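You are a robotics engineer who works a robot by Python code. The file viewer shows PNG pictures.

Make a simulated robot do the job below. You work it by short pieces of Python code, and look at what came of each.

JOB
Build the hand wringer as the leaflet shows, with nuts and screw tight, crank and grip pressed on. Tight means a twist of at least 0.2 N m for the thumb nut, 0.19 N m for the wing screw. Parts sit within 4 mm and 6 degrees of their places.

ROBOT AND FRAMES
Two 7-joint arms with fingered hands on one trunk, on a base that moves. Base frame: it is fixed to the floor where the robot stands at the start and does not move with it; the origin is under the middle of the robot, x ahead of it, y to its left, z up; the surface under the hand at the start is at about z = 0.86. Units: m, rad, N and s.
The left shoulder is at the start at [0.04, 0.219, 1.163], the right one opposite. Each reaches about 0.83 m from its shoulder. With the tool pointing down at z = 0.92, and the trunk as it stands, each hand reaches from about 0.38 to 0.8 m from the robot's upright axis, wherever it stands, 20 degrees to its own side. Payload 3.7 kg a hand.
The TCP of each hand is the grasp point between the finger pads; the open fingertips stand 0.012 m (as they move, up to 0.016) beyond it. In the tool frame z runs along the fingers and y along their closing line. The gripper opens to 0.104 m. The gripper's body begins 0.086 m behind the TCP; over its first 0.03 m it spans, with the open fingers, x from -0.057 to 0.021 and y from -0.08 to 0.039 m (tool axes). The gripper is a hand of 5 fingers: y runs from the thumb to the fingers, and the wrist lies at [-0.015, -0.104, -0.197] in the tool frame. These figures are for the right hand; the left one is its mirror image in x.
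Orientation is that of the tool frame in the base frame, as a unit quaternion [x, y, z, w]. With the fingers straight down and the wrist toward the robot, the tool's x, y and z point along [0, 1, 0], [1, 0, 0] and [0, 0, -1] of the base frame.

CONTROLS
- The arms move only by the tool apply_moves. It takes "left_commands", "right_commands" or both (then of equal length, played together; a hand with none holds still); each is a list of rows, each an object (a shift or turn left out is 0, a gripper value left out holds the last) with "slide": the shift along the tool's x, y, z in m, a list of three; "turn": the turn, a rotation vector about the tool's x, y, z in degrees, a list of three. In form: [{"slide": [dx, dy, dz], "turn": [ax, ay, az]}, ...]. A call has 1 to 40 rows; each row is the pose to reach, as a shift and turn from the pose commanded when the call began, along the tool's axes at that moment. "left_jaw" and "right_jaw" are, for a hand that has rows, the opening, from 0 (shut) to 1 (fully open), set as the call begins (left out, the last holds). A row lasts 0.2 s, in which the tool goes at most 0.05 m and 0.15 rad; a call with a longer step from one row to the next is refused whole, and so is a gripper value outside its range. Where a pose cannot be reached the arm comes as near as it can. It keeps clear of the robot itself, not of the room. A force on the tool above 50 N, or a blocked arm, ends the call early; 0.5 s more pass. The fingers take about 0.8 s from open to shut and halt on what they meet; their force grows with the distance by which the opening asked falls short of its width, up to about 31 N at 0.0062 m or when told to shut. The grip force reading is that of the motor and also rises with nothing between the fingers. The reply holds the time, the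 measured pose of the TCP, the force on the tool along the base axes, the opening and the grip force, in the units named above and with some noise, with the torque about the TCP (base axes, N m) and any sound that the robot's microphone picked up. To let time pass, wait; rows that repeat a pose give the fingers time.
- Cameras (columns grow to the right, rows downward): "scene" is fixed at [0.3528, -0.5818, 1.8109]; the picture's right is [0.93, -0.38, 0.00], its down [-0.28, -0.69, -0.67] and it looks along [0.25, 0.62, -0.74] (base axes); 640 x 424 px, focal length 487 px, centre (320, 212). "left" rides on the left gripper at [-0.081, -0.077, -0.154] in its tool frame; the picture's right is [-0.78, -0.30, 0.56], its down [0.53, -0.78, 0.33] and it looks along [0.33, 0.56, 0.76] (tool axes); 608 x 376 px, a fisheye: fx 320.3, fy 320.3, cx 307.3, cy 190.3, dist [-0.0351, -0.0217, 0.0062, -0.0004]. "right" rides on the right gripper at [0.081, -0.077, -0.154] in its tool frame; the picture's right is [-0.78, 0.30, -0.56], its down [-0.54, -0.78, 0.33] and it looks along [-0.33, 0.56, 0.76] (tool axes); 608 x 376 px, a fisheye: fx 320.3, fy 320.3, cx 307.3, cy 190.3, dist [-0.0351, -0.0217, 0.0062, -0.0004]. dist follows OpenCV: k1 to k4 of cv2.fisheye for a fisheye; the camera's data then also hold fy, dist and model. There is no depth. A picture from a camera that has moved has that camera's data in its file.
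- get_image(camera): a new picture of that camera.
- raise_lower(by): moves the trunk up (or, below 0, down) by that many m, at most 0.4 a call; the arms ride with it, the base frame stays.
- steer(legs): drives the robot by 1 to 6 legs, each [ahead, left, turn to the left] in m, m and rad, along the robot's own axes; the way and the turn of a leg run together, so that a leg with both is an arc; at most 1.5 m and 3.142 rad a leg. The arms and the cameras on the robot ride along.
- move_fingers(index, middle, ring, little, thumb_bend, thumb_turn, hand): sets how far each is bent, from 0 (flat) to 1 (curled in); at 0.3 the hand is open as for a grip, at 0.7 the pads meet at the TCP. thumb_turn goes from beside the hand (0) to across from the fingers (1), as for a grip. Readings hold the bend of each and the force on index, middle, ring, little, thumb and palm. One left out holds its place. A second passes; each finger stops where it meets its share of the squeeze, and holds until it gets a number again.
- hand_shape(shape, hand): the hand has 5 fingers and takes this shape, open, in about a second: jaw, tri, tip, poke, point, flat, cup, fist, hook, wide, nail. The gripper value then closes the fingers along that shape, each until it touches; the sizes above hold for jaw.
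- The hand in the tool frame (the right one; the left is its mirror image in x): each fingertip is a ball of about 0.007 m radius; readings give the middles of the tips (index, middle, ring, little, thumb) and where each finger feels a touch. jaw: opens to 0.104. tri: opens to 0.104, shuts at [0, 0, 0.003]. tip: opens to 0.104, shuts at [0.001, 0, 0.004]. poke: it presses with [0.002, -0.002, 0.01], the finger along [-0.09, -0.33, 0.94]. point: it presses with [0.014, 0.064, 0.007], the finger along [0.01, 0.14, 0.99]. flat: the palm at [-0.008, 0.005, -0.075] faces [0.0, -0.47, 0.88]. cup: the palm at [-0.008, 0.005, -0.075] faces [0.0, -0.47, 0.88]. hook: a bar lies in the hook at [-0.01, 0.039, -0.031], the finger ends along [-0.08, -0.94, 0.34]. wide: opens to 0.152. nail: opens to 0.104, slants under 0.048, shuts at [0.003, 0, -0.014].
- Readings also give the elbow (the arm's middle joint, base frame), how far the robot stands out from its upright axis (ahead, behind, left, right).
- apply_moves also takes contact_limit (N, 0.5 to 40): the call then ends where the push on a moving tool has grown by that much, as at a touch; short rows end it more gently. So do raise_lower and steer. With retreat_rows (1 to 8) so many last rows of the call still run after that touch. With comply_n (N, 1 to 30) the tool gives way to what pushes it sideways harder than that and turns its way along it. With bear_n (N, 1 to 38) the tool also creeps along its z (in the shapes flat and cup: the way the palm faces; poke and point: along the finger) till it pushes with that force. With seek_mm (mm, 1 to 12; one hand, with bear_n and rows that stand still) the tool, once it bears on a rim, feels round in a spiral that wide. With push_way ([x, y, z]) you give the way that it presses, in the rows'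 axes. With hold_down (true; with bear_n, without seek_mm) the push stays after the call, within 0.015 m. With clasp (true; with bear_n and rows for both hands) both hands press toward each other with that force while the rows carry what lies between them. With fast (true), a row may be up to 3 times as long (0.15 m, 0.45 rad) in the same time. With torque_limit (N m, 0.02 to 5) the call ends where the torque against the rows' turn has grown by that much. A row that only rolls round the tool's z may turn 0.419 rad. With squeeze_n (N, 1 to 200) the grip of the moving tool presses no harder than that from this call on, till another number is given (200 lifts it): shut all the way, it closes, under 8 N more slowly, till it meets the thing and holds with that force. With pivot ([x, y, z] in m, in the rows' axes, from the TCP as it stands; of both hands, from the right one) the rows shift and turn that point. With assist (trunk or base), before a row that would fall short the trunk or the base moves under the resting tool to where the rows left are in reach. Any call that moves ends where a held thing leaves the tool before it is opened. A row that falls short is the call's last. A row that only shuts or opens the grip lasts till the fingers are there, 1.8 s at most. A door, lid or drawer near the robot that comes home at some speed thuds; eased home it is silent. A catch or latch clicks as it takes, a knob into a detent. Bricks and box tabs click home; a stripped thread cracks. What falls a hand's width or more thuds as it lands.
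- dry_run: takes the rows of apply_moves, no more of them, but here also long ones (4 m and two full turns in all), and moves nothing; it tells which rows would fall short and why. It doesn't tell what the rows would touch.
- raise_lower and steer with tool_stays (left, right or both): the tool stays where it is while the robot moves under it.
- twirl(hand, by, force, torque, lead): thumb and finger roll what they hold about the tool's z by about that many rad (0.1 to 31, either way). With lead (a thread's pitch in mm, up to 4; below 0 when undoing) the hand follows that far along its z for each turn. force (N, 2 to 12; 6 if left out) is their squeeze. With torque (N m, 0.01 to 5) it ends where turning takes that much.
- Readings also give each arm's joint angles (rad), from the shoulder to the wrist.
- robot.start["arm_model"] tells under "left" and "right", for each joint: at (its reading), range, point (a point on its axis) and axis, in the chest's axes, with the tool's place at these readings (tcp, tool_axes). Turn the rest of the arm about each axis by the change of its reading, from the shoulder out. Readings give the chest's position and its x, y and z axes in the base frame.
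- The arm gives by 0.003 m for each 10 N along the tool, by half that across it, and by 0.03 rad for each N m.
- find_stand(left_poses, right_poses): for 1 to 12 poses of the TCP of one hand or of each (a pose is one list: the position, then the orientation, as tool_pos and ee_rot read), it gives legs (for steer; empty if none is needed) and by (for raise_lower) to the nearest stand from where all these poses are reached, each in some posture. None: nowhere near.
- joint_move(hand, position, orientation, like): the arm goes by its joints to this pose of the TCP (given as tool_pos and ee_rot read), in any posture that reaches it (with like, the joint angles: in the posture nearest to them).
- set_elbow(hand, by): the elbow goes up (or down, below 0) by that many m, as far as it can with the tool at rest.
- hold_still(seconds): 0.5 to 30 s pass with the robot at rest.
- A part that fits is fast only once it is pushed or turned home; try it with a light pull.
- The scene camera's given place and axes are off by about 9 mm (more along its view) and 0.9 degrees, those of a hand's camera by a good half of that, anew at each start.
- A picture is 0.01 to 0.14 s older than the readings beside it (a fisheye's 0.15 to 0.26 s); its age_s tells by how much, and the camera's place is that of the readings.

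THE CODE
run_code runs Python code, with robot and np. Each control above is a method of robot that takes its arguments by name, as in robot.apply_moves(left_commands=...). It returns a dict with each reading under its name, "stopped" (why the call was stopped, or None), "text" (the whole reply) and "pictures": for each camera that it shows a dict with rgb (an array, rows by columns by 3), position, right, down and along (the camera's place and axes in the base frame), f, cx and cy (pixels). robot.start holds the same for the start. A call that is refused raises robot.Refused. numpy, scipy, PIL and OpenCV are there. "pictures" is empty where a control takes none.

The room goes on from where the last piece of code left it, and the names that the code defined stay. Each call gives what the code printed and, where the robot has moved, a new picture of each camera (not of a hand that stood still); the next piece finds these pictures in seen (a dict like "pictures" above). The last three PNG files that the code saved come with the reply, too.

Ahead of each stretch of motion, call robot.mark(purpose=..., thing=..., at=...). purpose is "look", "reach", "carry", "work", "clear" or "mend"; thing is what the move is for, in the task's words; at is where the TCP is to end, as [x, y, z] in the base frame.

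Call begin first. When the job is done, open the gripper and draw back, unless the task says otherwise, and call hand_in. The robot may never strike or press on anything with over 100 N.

Request:
begin()

```text
The code runs in /workdir/runs/start0.
clock: 0.0
left_tool_pos: [0.3946, 0.3658, 1.1491]
left_ee_rot: [0.707, 0.707, -0.001, 0.0]
left_contact_force: [0.2, -0.5, -0.4]
left_moment: [-0.02, 0.01, 0.02]
left_width: 0.1037
left_gripper_force: 0.0
left_shape: jaw
left_bend: [0.3, 0.3, 0.3, 0.3, 0.3, 0.97]
left_finger forces: [0.1, 0.0, 0.1, 0.0, 0.0, 0.0]
left_fingertips: [[-0.0057, 0.0583, 0.0027], [0.0109, 0.0591, 0.0035], [0.0278, 0.0598, 0.0], [0.0436, 0.0576, -0.0186], [0.0, -0.0592, 0.0018]]
left_joint angles: [1.117, 1.253, -0.298, 2.065, 1.405, -1.871, 0.588]
left_elbow: [0.1447, 0.5178, 1.1354]
right_tool_pos: [0.4257, 0.0265, 1.1672]
right_ee_rot: [0.707, 0.707, -0.001, -0.001]
right_contact_force: [1.0, -0.5, 0.7]
right_moment: [-0.02, 0.02, -0.02]
right_width: 0.1036
right_gripper_force: 0.1
right_shape: jaw
right_bend: [0.3, 0.3, 0.3, 0.3, 0.3, 0.97]
right_finger forces: [0.0, 0.1, 0.0, 0.1, 0.1, 0.0]
right_fingertips: [[0.0058, 0.0574, 0.0028], [-0.0111, 0.0585, 0.0042], [-0.0275, 0.0592, -0.0004], [-0.0429, 0.057, -0.0184], [0.0003, -0.0594, 0.0026]]
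right_joint angles: [1.96, 0.23, -1.304, 1.785, -1.778, 1.82, -1.646]
right_elbow: [0.3292, -0.2715, 1.2888]
trunk travel left (down, up): [-0.4, 0.071]
robot x, y, heading: [0.0014, 0.0009, 0.001]
stands out: [0.502, 0.344, 0.596, 0.33]
chest position: [0.0019, 0.0019, 1.1617]
chest axes: [[1.0, 0.0, -0.0017], [0.0, 1.0, -0.0018], [0.0017, 0.0018, 1.0]]
at 0 s; pictures: scene, right, left
```

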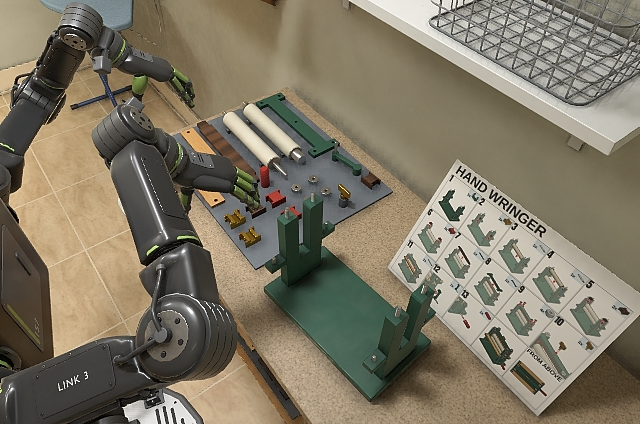

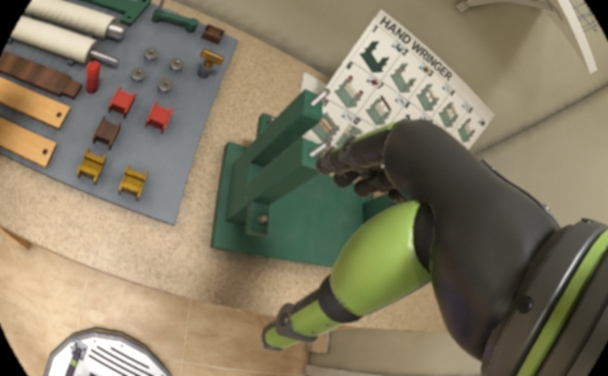

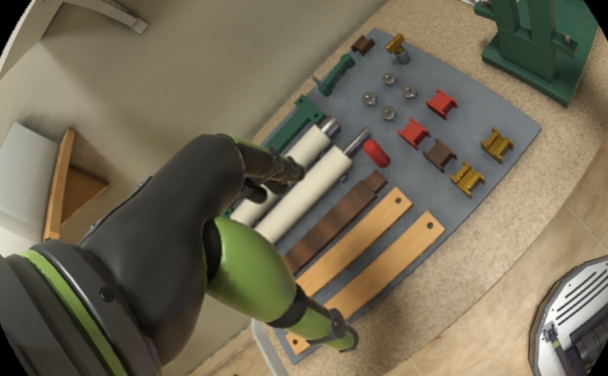

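```python
from PIL import Image
import cv2, json
print(robot.start.keys())
P=robot.start['pictures']
for k,v in P.items():
    print(k,{a:(b if a!='rgb' else b.shape) for a,b in v.items()})
def crop(img,box,s,name):
    x0,y0,x1,y1=box
    c=img[y0:y1,x0:x1]
    c=cv2.resize(c,None,fx=s,fy=s,interpolation=cv2.INTER_CUBIC)
    Image.fromarray(c).save(name)
crop(P['scene']['rgb'],(380,150,640,424),4,'a.png')
crop(P['scene']['rgb'],(160,80,420,280),5,'b.png')
print(robot.start['arm_model'])
```

```text
dict_keys(['stopped', 'text', 'clock', 'left_tool_pos', 'left_ee_rot', 'left_contact_force', 'left_moment', 'left_width', 'left_gripper_force', 'left_shape', 'left_bend', 'left_finger forces', 'left_fingertips', 'left_joint angles', 'left_elbow', 'right_tool_pos', 'right_ee_rot', 'right_contact_force', 'right_moment', 'right_width', 'right_gripper_force', 'right_shape', 'right_bend', 'right_finger forces', 'right_fingertips', 'right_joint angles', 'right_elbow', 'trunk travel left (down, up)', 'robot x, y, heading', 'stands out', 'chest position', 'chest axes', 'pictures', 'arm_model'])
scene {'position': array([ 0.3528, -0.5818,  1.8109]), 'right': array([ 0.9255, -0.3788,  0.    ]), 'down': array([-0.281 , -0.6866, -0.6706]), 'along': array([ 0.254 ,  0.6206, -0.7419]), 'f': 486.9, 'cx': 320.0, 'cy': 212.0, 'age_s': 0.038, 'rgb': (424, 640, 3)}
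right {'position': array([0.3489, 0.1085, 1.3211]), 'right': array([ 0.296 , -0.7765,  0.5562]), 'down': array([-0.7772, -0.5343, -0.3325]), 'along': array([ 0.5554, -0.3338, -0.7616]), 'f': 320.3, 'cx': 307.3, 'cy': 190.3, 'fy': 320.3, 'dist': array([-0.0351, -0.0217,  0.0062, -0.0004]), 'model': 'fisheye', 'age_s': 0.177, 'rgb': (376, 608, 3)}
left {'position': array([0.3183, 0.2868, 1.3046]), 'right': array([-0.2977, -0.7767, -0.5552]), 'down': array([-0.777 ,  0.535 , -0.3319]), 'along': array([ 0.5547,  0.3326, -0.7627]), 'f': 320.3, 'cx': 307.3, 'cy': 190.3, 'fy': 320.3, 'dist': array([-0.0351, -0.0217,  0.0062, -0.0004]), 'model': 'fisheye', 'age_s': 0.223, 'rgb': (376, 608, 3)}
{'left': {'at': [1.11736, 1.25262, -0.29793, 2.0649, 1.40429, -1.87099, 0.5887], 'range': [[-1.15192, 2.96706], [-0.40143, 2.56563], [-2.56563, 2.56563], [0.03491, 2.51327], [-2.86234, 2.86234], [-2.00713, 2.00713], [-3.00197, 3.00197]], 'point': [[0.0381, 0.1485, 0.0009], [0.0381, 0.217, 0.0011], [0.0649, 0.3074, -0.0118], [0.1407, 0.5165, -0.027], [0.1946, 0.4824, 0.0446], [0.2852, 0.3764, 0.1867], [0.3184, 0.3765, 0.1428]], 'axis': [[0.0, -1.0, -0.0018], [0.4366, -0.0017, 0.8996], [-0.2815, -0.95, 0.1349], [0.6887, -0.2979, -0.661], [-0.4548, 0.5326, -0.7138], [-0.4427, -0.8306, -0.3377], [-0.6037, -0.0023, 0.7972]], 'slides': [False, False, False, False, False, False, False], 'tcp': [0.3901, 0.362, -0.0104], 'tool_axes': [[0.0001, 1.0, 0.003], [1.0, -0.0001, 0.0024], [0.0024, 0.003, -1.0]]}, 'right': {'at': [1.96, 0.22951, -1.30341, 1.78512, -1.77832, 1.82038, -1.64532], 'range': [[-1.15192, 2.96706], [-0.40143, 2.56563], [-2.56563, 2.56563], [0.03491, 2.51327], [-2.86234, 2.86234], [-2.00713, 2.00713], [-3.00197, 3.00197]], 'point': [[0.0381, -0.1528, 0.0004], [0.0381, -0.2213, 0.0002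], [0.1237, -0.243, 0.0355], [0.3257, -0.2749, 0.1244], [0.3352, -0.1849, 0.1558], [0.3169, 0.0074, 0.2043], [0.3501, 0.0075, 0.1604]], 'axis': [[0.0, -1.0, -0.0018], [0.381, 0.0017, -0.9246], [0.9003, -0.2282, 0.3705], [-0.423, -0.2589, 0.8683], [-0.0916, 0.9656, 0.2433], [-0.795, 0.0763, -0.6017], [0.6036, 0.0024, -0.7973]], 'slides': [False, False, False, False, False, False, False], 'tcp': [0.4218, 0.023, 0.0073], 'tool_axes': [[0.0, 1.0, 0.003], [1.0, 0.0, 0.0023], [0.0023, 0.003, -1.0]]}}
at 0 s; pictures: a.png, b.png
```

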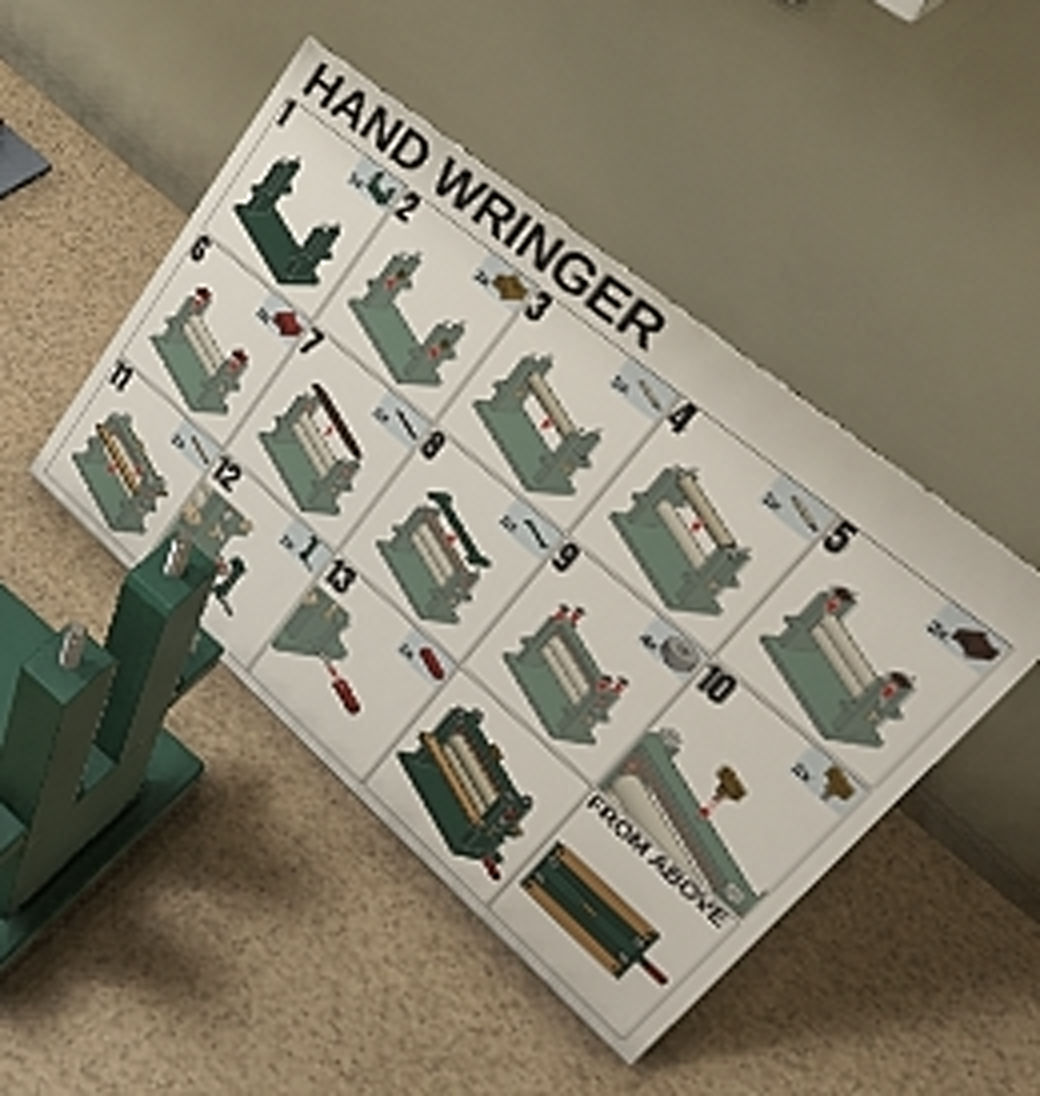

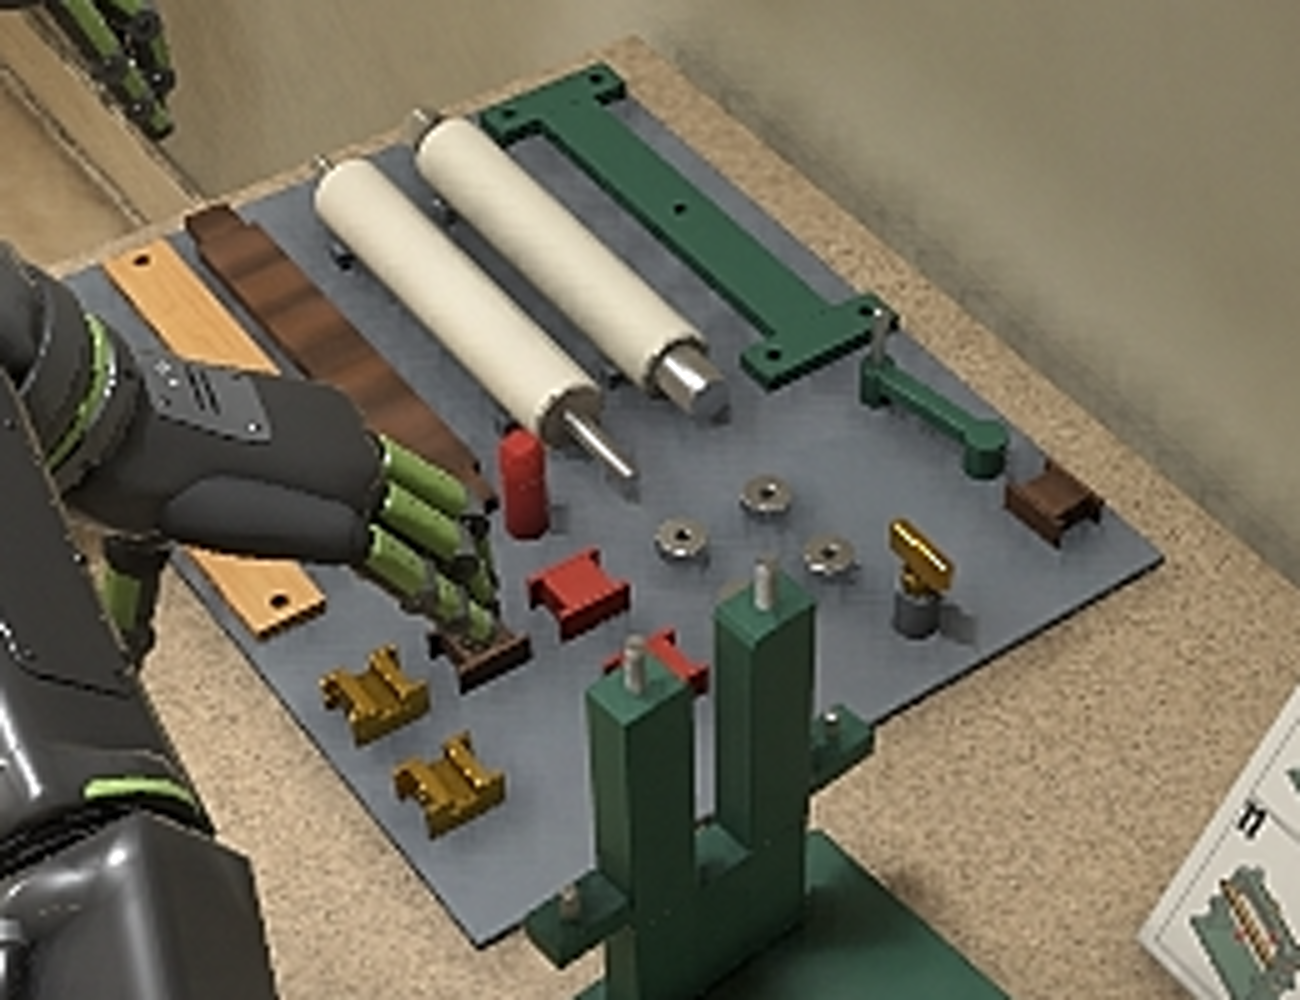

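```python
def avg(cam,n=8):
    ims=[robot.get_image(camera=cam) for _ in range(n)]
    ps=[i['pictures'][cam] for i in ims]
    p=dict(ps[-1]); p['rgb']=np.clip(np.mean([q['rgb'].astype(float) for q in ps],0),0,255).astype(np.uint8)
    for k in ['position','right','down','along']:
        p[k]=np.mean([q[k] for q in ps],0)
    return p
r=robot.get_image(camera='scene'); print(r.keys()); print(r['text'])
S0=avg('scene',12); R0=avg('right',8); L0=avg('left',8)
src=np.float32([[380+310/4,150+36/4],[380+1110/4,150+600/4],[380+633/4,150+1065/4],[380+30/4,150+472/4]])
dst=np.float32([[0,0],[1600,0],[1600,1150],[0,1150]])
H=cv2.getPerspectiveTransform(src,dst)
w=cv2.warpPerspective(S0['rgb'],H,(1600,1150),flags=cv2.INTER_LANCZOS4)
Image.fromarray(w).save('a.png')
crop(R0['rgb'],(0,0,304,230),4,'b.png')
crop(L0['rgb'],(250,10,560,376),4,'c.png')
```

```text
dict_keys(['stopped', 'text', 'taken', 'pictures'])
taken
at 0 s; pictures: a.png, b.png, c.png
```

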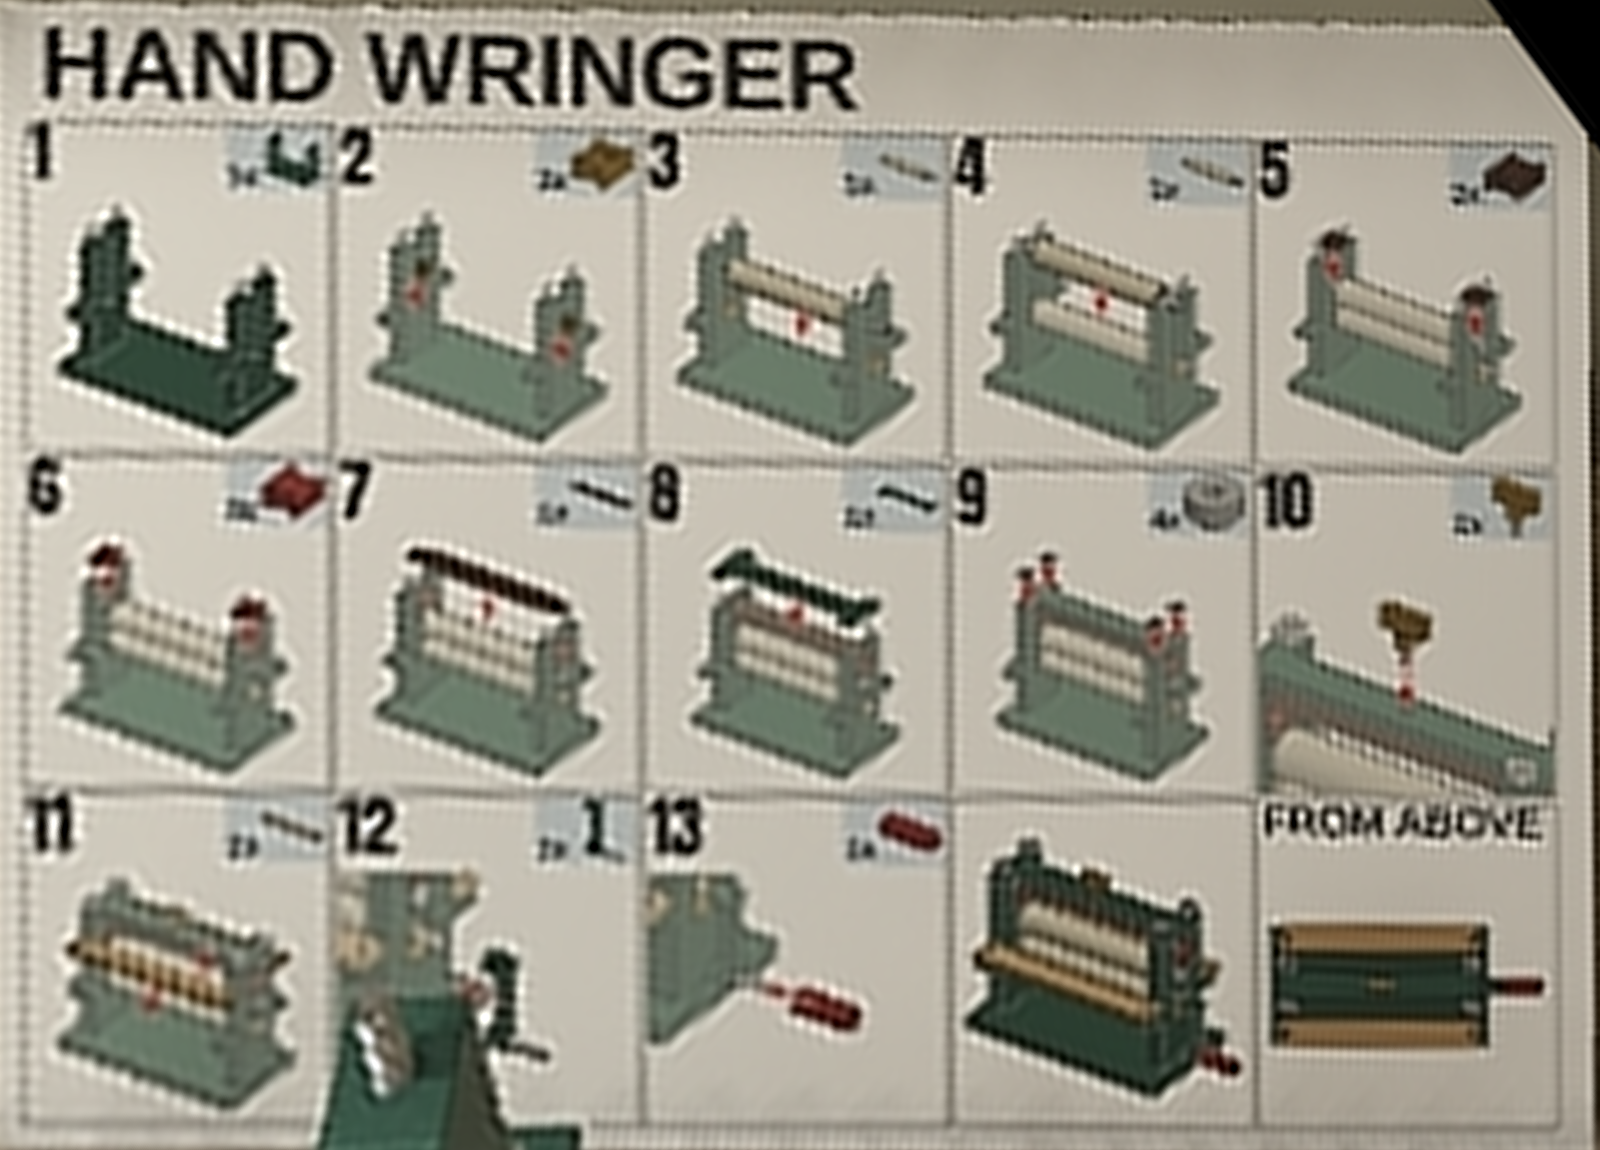

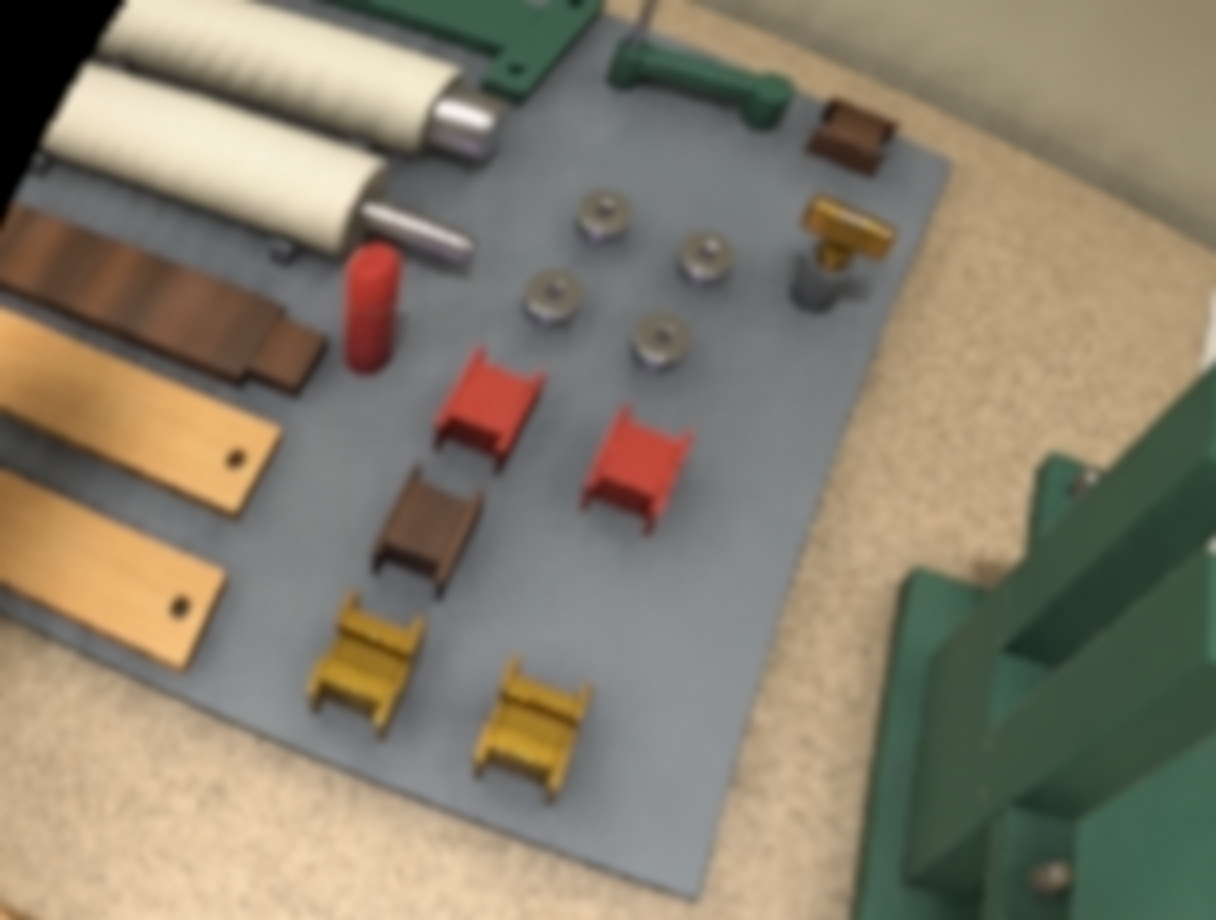

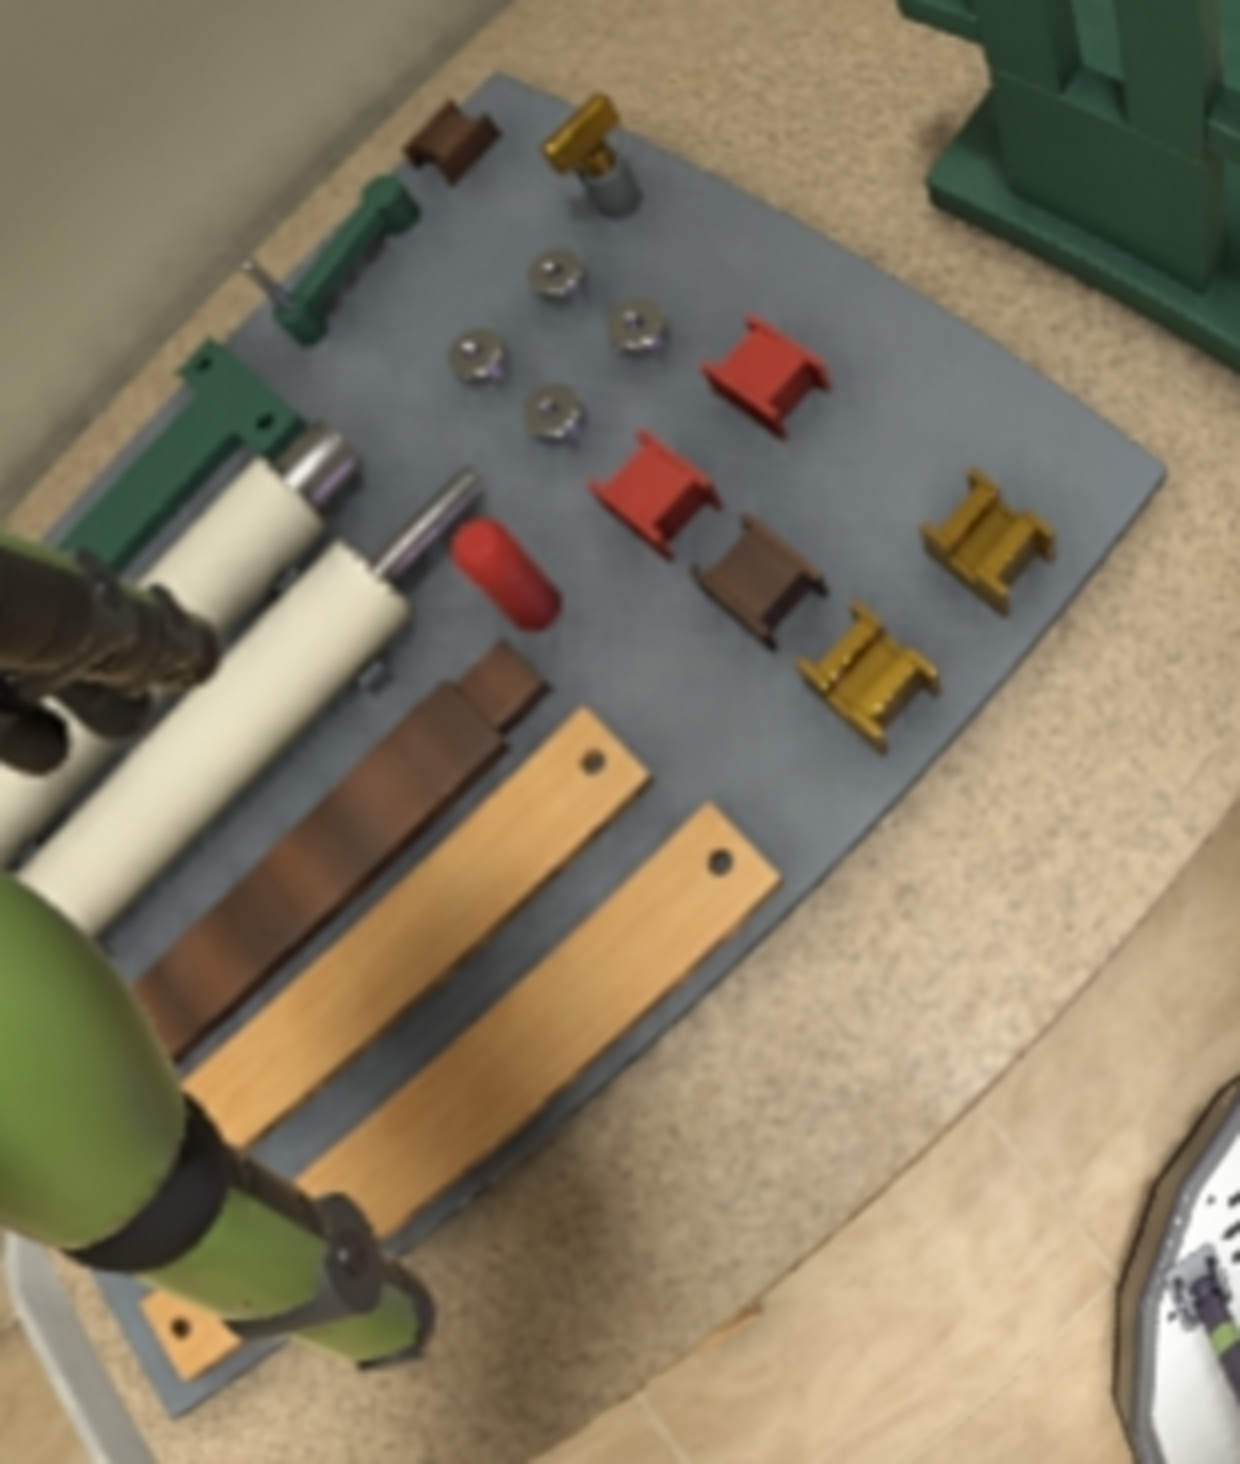

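```python
from scipy.spatial.transform import Rotation as Rot
from scipy.optimize import least_squares
np.set_printoptions(precision=4,suppress=True,linewidth=160)
def camR(p):
    M=np.array([p['right'],p['down'],p['along']]).T
    u,_,vt=np.linalg.svd(M); return u@vt
def proj(p,X):
    X=np.asarray(X,float); sh=X.shape[:-1]
    Xc=(X.reshape(-1,3)-p['position'])@camR(p)
    if p.get('model')=='fisheye':
        r=np.hypot(Xc[:,0],Xc[:,1]); th=np.arctan2(r,Xc[:,2]); k=p['dist']
        td=th*(1+k[0]*th**2+k[1]*th**4+k[2]*th**6+k[3]*th**8)
        s=td/np.maximum(r,1e-9)
        uv=np.stack([p['f']*Xc[:,0]*s+p['cx'],p['fy']*Xc[:,1]*s+p['cy']],1)
    else:
        uv=np.stack([p['f']*Xc[:,0]/Xc[:,2]+p['cx'],p['f']*Xc[:,1]/Xc[:,2]+p['cy']],1)
    return uv.reshape(*sh,2)
def ray(p,uv):
    x=(uv[0]-p['cx'])/p['f']; y=(uv[1]-p['cy'])/p['f']
    if p.get('model')=='fisheye':
        td=np.hypot(x,y); th=td; k=p['dist']
        for _ in range(20): th=td/(1+k[0]*th**2+k[1]*th**4+k[2]*th**6+k[3]*th**8)
        d=np.array([x/max(td,1e-9)*np.sin(th),y/max(td,1e-9)*np.sin(th),np.cos(th)])
    else: d=np.array([x,y,1.]); d/=np.linalg.norm(d)
    return camR(p)@d
def onz(p,uv,z):
    d=ray(p,uv); return p['position']+d*(z-p['position'][2])/d[2]
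def tri(obs):
    A=np.zeros((3,3)); b=np.zeros(3)
    for p,uv in obs:
        d=ray(p,uv); M=np.eye(3)-np.outer(d,d); A+=M; b+=M@p['position']
    X=np.linalg.solve(A,b)
    return X,[np.round(proj(p,X)-np.array(uv),1) for p,uv in obs]
def ortho(p,xr,yr,z,res=0.0005,grid=0.02,name=None):
    # picture: up = +x, left = +y
    xs=np.arange(xr[1],xr[0],-res); ys=np.arange(yr[1],yr[0],-res)
    Xg,Yg=np.meshgrid(xs,ys,indexing='ij')
    uv=proj(p,np.stack([Xg,Yg,np.full_like(Xg,z)],-1)).astype(np.float32)
    im=cv2.remap(p['rgb'],uv[...,0],uv[...,1],cv2.INTER_CUBIC)
    if grid:
        ov=im.copy()
        for x in np.arange(np.ceil(xr[0]/grid)*grid,xr[1],grid):
            r=int(round((xr[1]-x)/res)); cv2.line(ov,(0,r),(im.shape[1],r),(0,255,255),1)
        for y in np.arange(np.ceil(yr[0]/grid)*grid,yr[1],grid):
            c=int(round((yr[1]-y)/res)); cv2.line(ov,(c,0),(c,im.shape[0]),(0,255,255),1)
        im=cv2.addWeighted(ov,0.25,im,0.75,0)
        for x in np.arange(np.ceil(xr[0]/grid)*grid,xr[1],grid):
            r=int(round((xr[1]-x)/res)); cv2.putText(im,'%.0f'%(x*1000),(2,r+4),0,0.4,(255,255,0),1)
        for y in np.arange(np.ceil(yr[0]/grid)*grid,yr[1],grid):
            c=int(round((yr[1]-y)/res)); cv2.putText(im,'%.0f'%(y*1000),(c-12,12),0,0.4,(255,255,0),1)
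    if name: Image.fromarray(im).save(name)
    return im
def zoom(p,box,s,name=None,pts=None,step=10,lines=None):
    x0,y0,x1,y1=[int(b) for b in box]
    M=np.float32([[s,0,-x0*s],[0,s,-y0*s]])
    im=cv2.warpAffine(p['rgb'],M,(int((x1-x0)*s),int((y1-y0)*s)),flags=cv2.INTER_CUBIC)
    if step:
        for x in range((x0//step+1)*step,x1,step):
            cv2.line(im,(int((x-x0)*s),0),(int((x-x0)*s),6),(255,255,0),1); cv2.putText(im,str(x),(int((x-x0)*s)-10,18),0,0.35,(255,255,0),1)
        for y in range((y0//step+1)*step,y1,step):
            cv2.line(im,(0,int((y-y0)*s)),(6,int((y-y0)*s)),(255,255,0),1); cv2.putText(im,str(y),(8,int((y-y0)*s)+4),0,0.35,(255,255,0),1)
    if pts is not None:
        for uv in proj(p,np.array(pts).reshape(-1,3)):
            cv2.drawMarker(im,(int(round((uv[0]-x0)*s)),int(round((uv[1]-y0)*s))),(255,0,255),cv2.MARKER_CROSS,9,1)
    if lines is not None:
        for a,b in lines:
            q=proj(p,np.linspace(a,b,8)); q=np.round((q-[x0,y0])*s).astype(np.int32)
            cv2.polylines(im,[q],False,(255,0,255),1,cv2.LINE_AA)
    if name: Image.fromarray(im).save(name)
    return im
ortho(L0,(0.33,0.76),(0.05,0.62),0.865,name='a.png')
ortho(S0,(0.33,0.76),(0.05,0.62),0.865,name='b.png')
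zoom(S0,(250,180,450,410),5,'c.png')
```

```text
at 0 s; pictures: a.png, b.png, c.png
```

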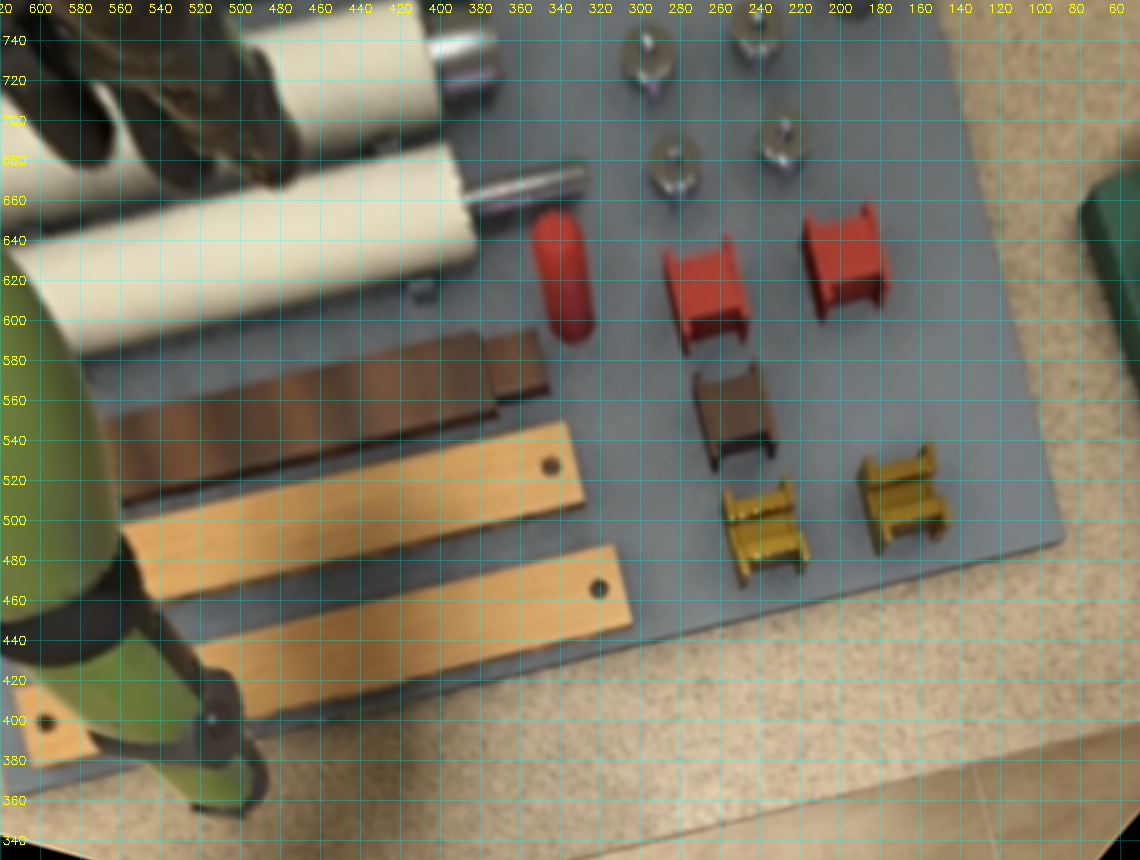

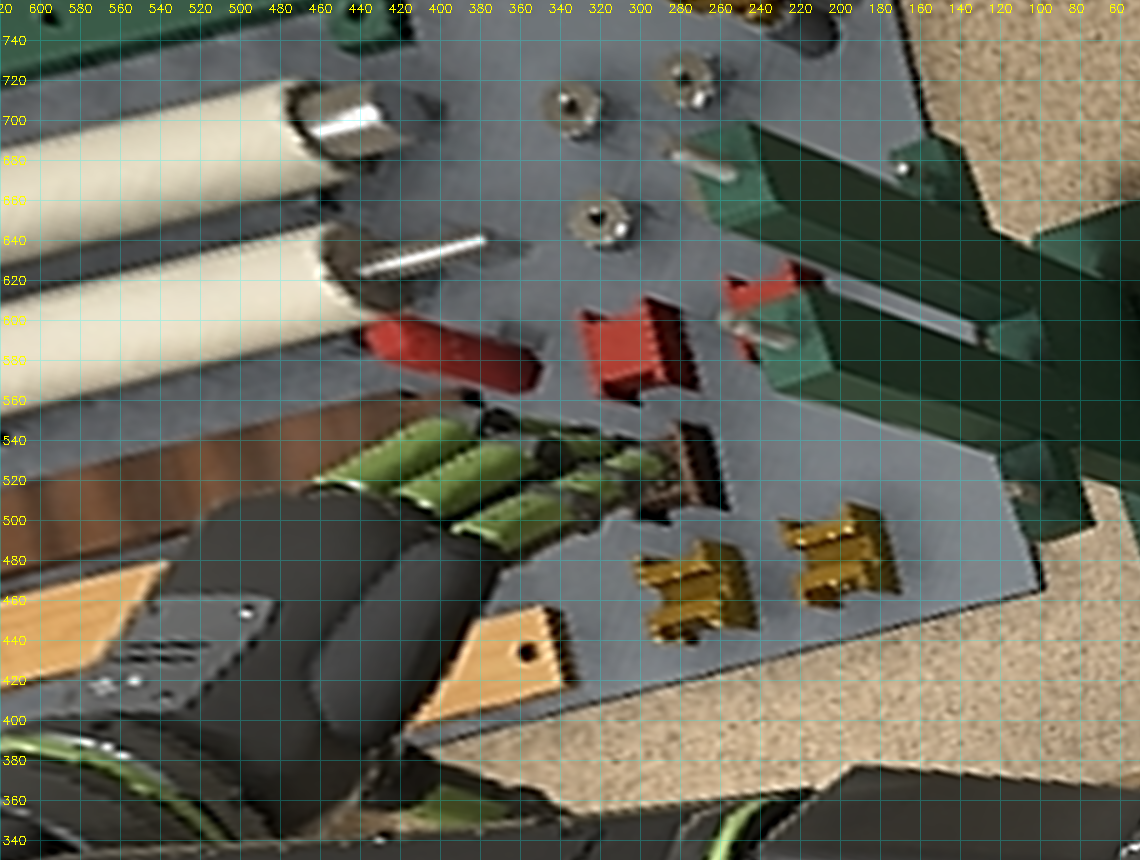

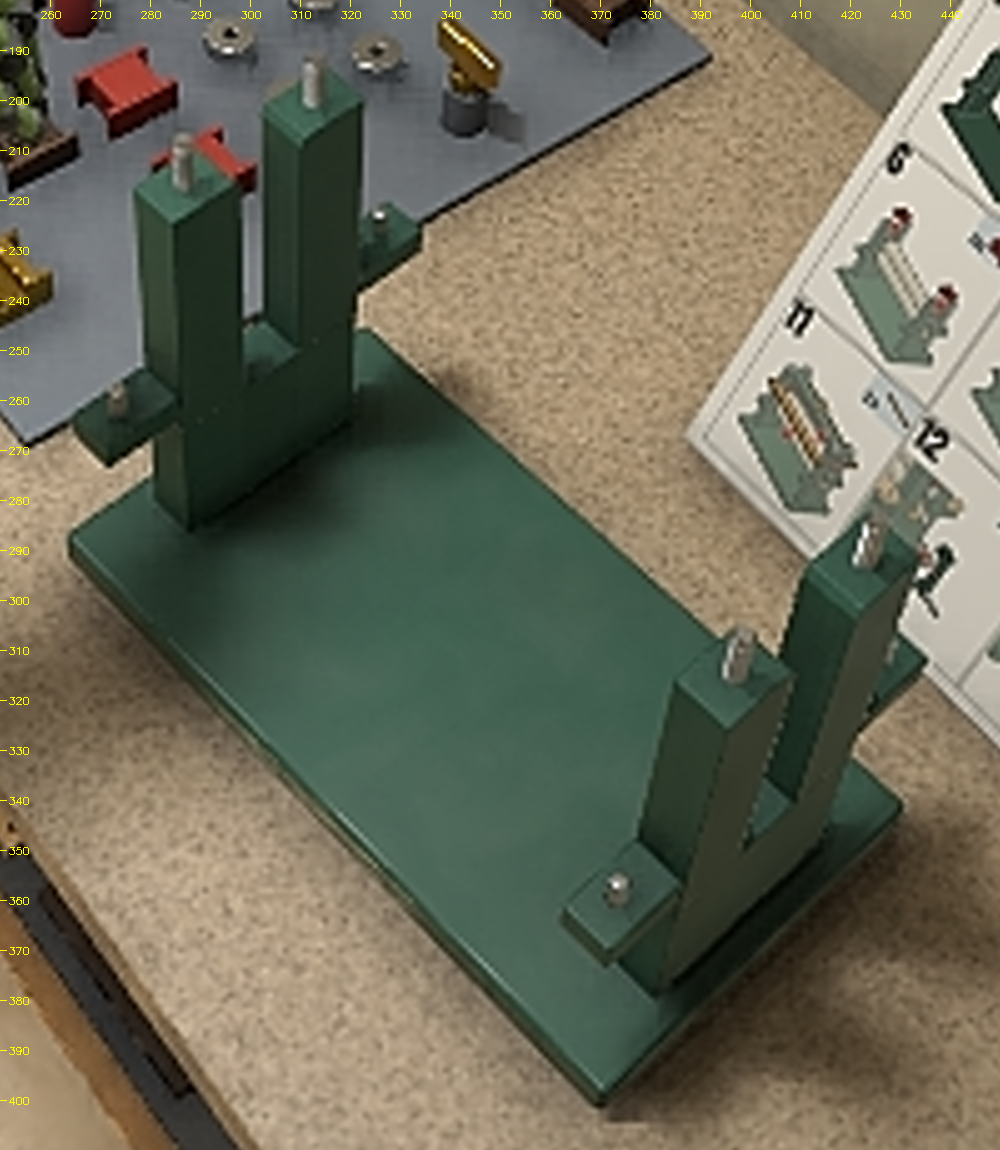

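```python
zoom(S0,(165,80,405,280),6,'a.png')
zoom(R0,(0,0,350,280),4,'b.png')
zoom(L0,(260,0,608,376),4,'c.png')
```

```text
at 0 s; pictures: a.png, b.png, c.png
```

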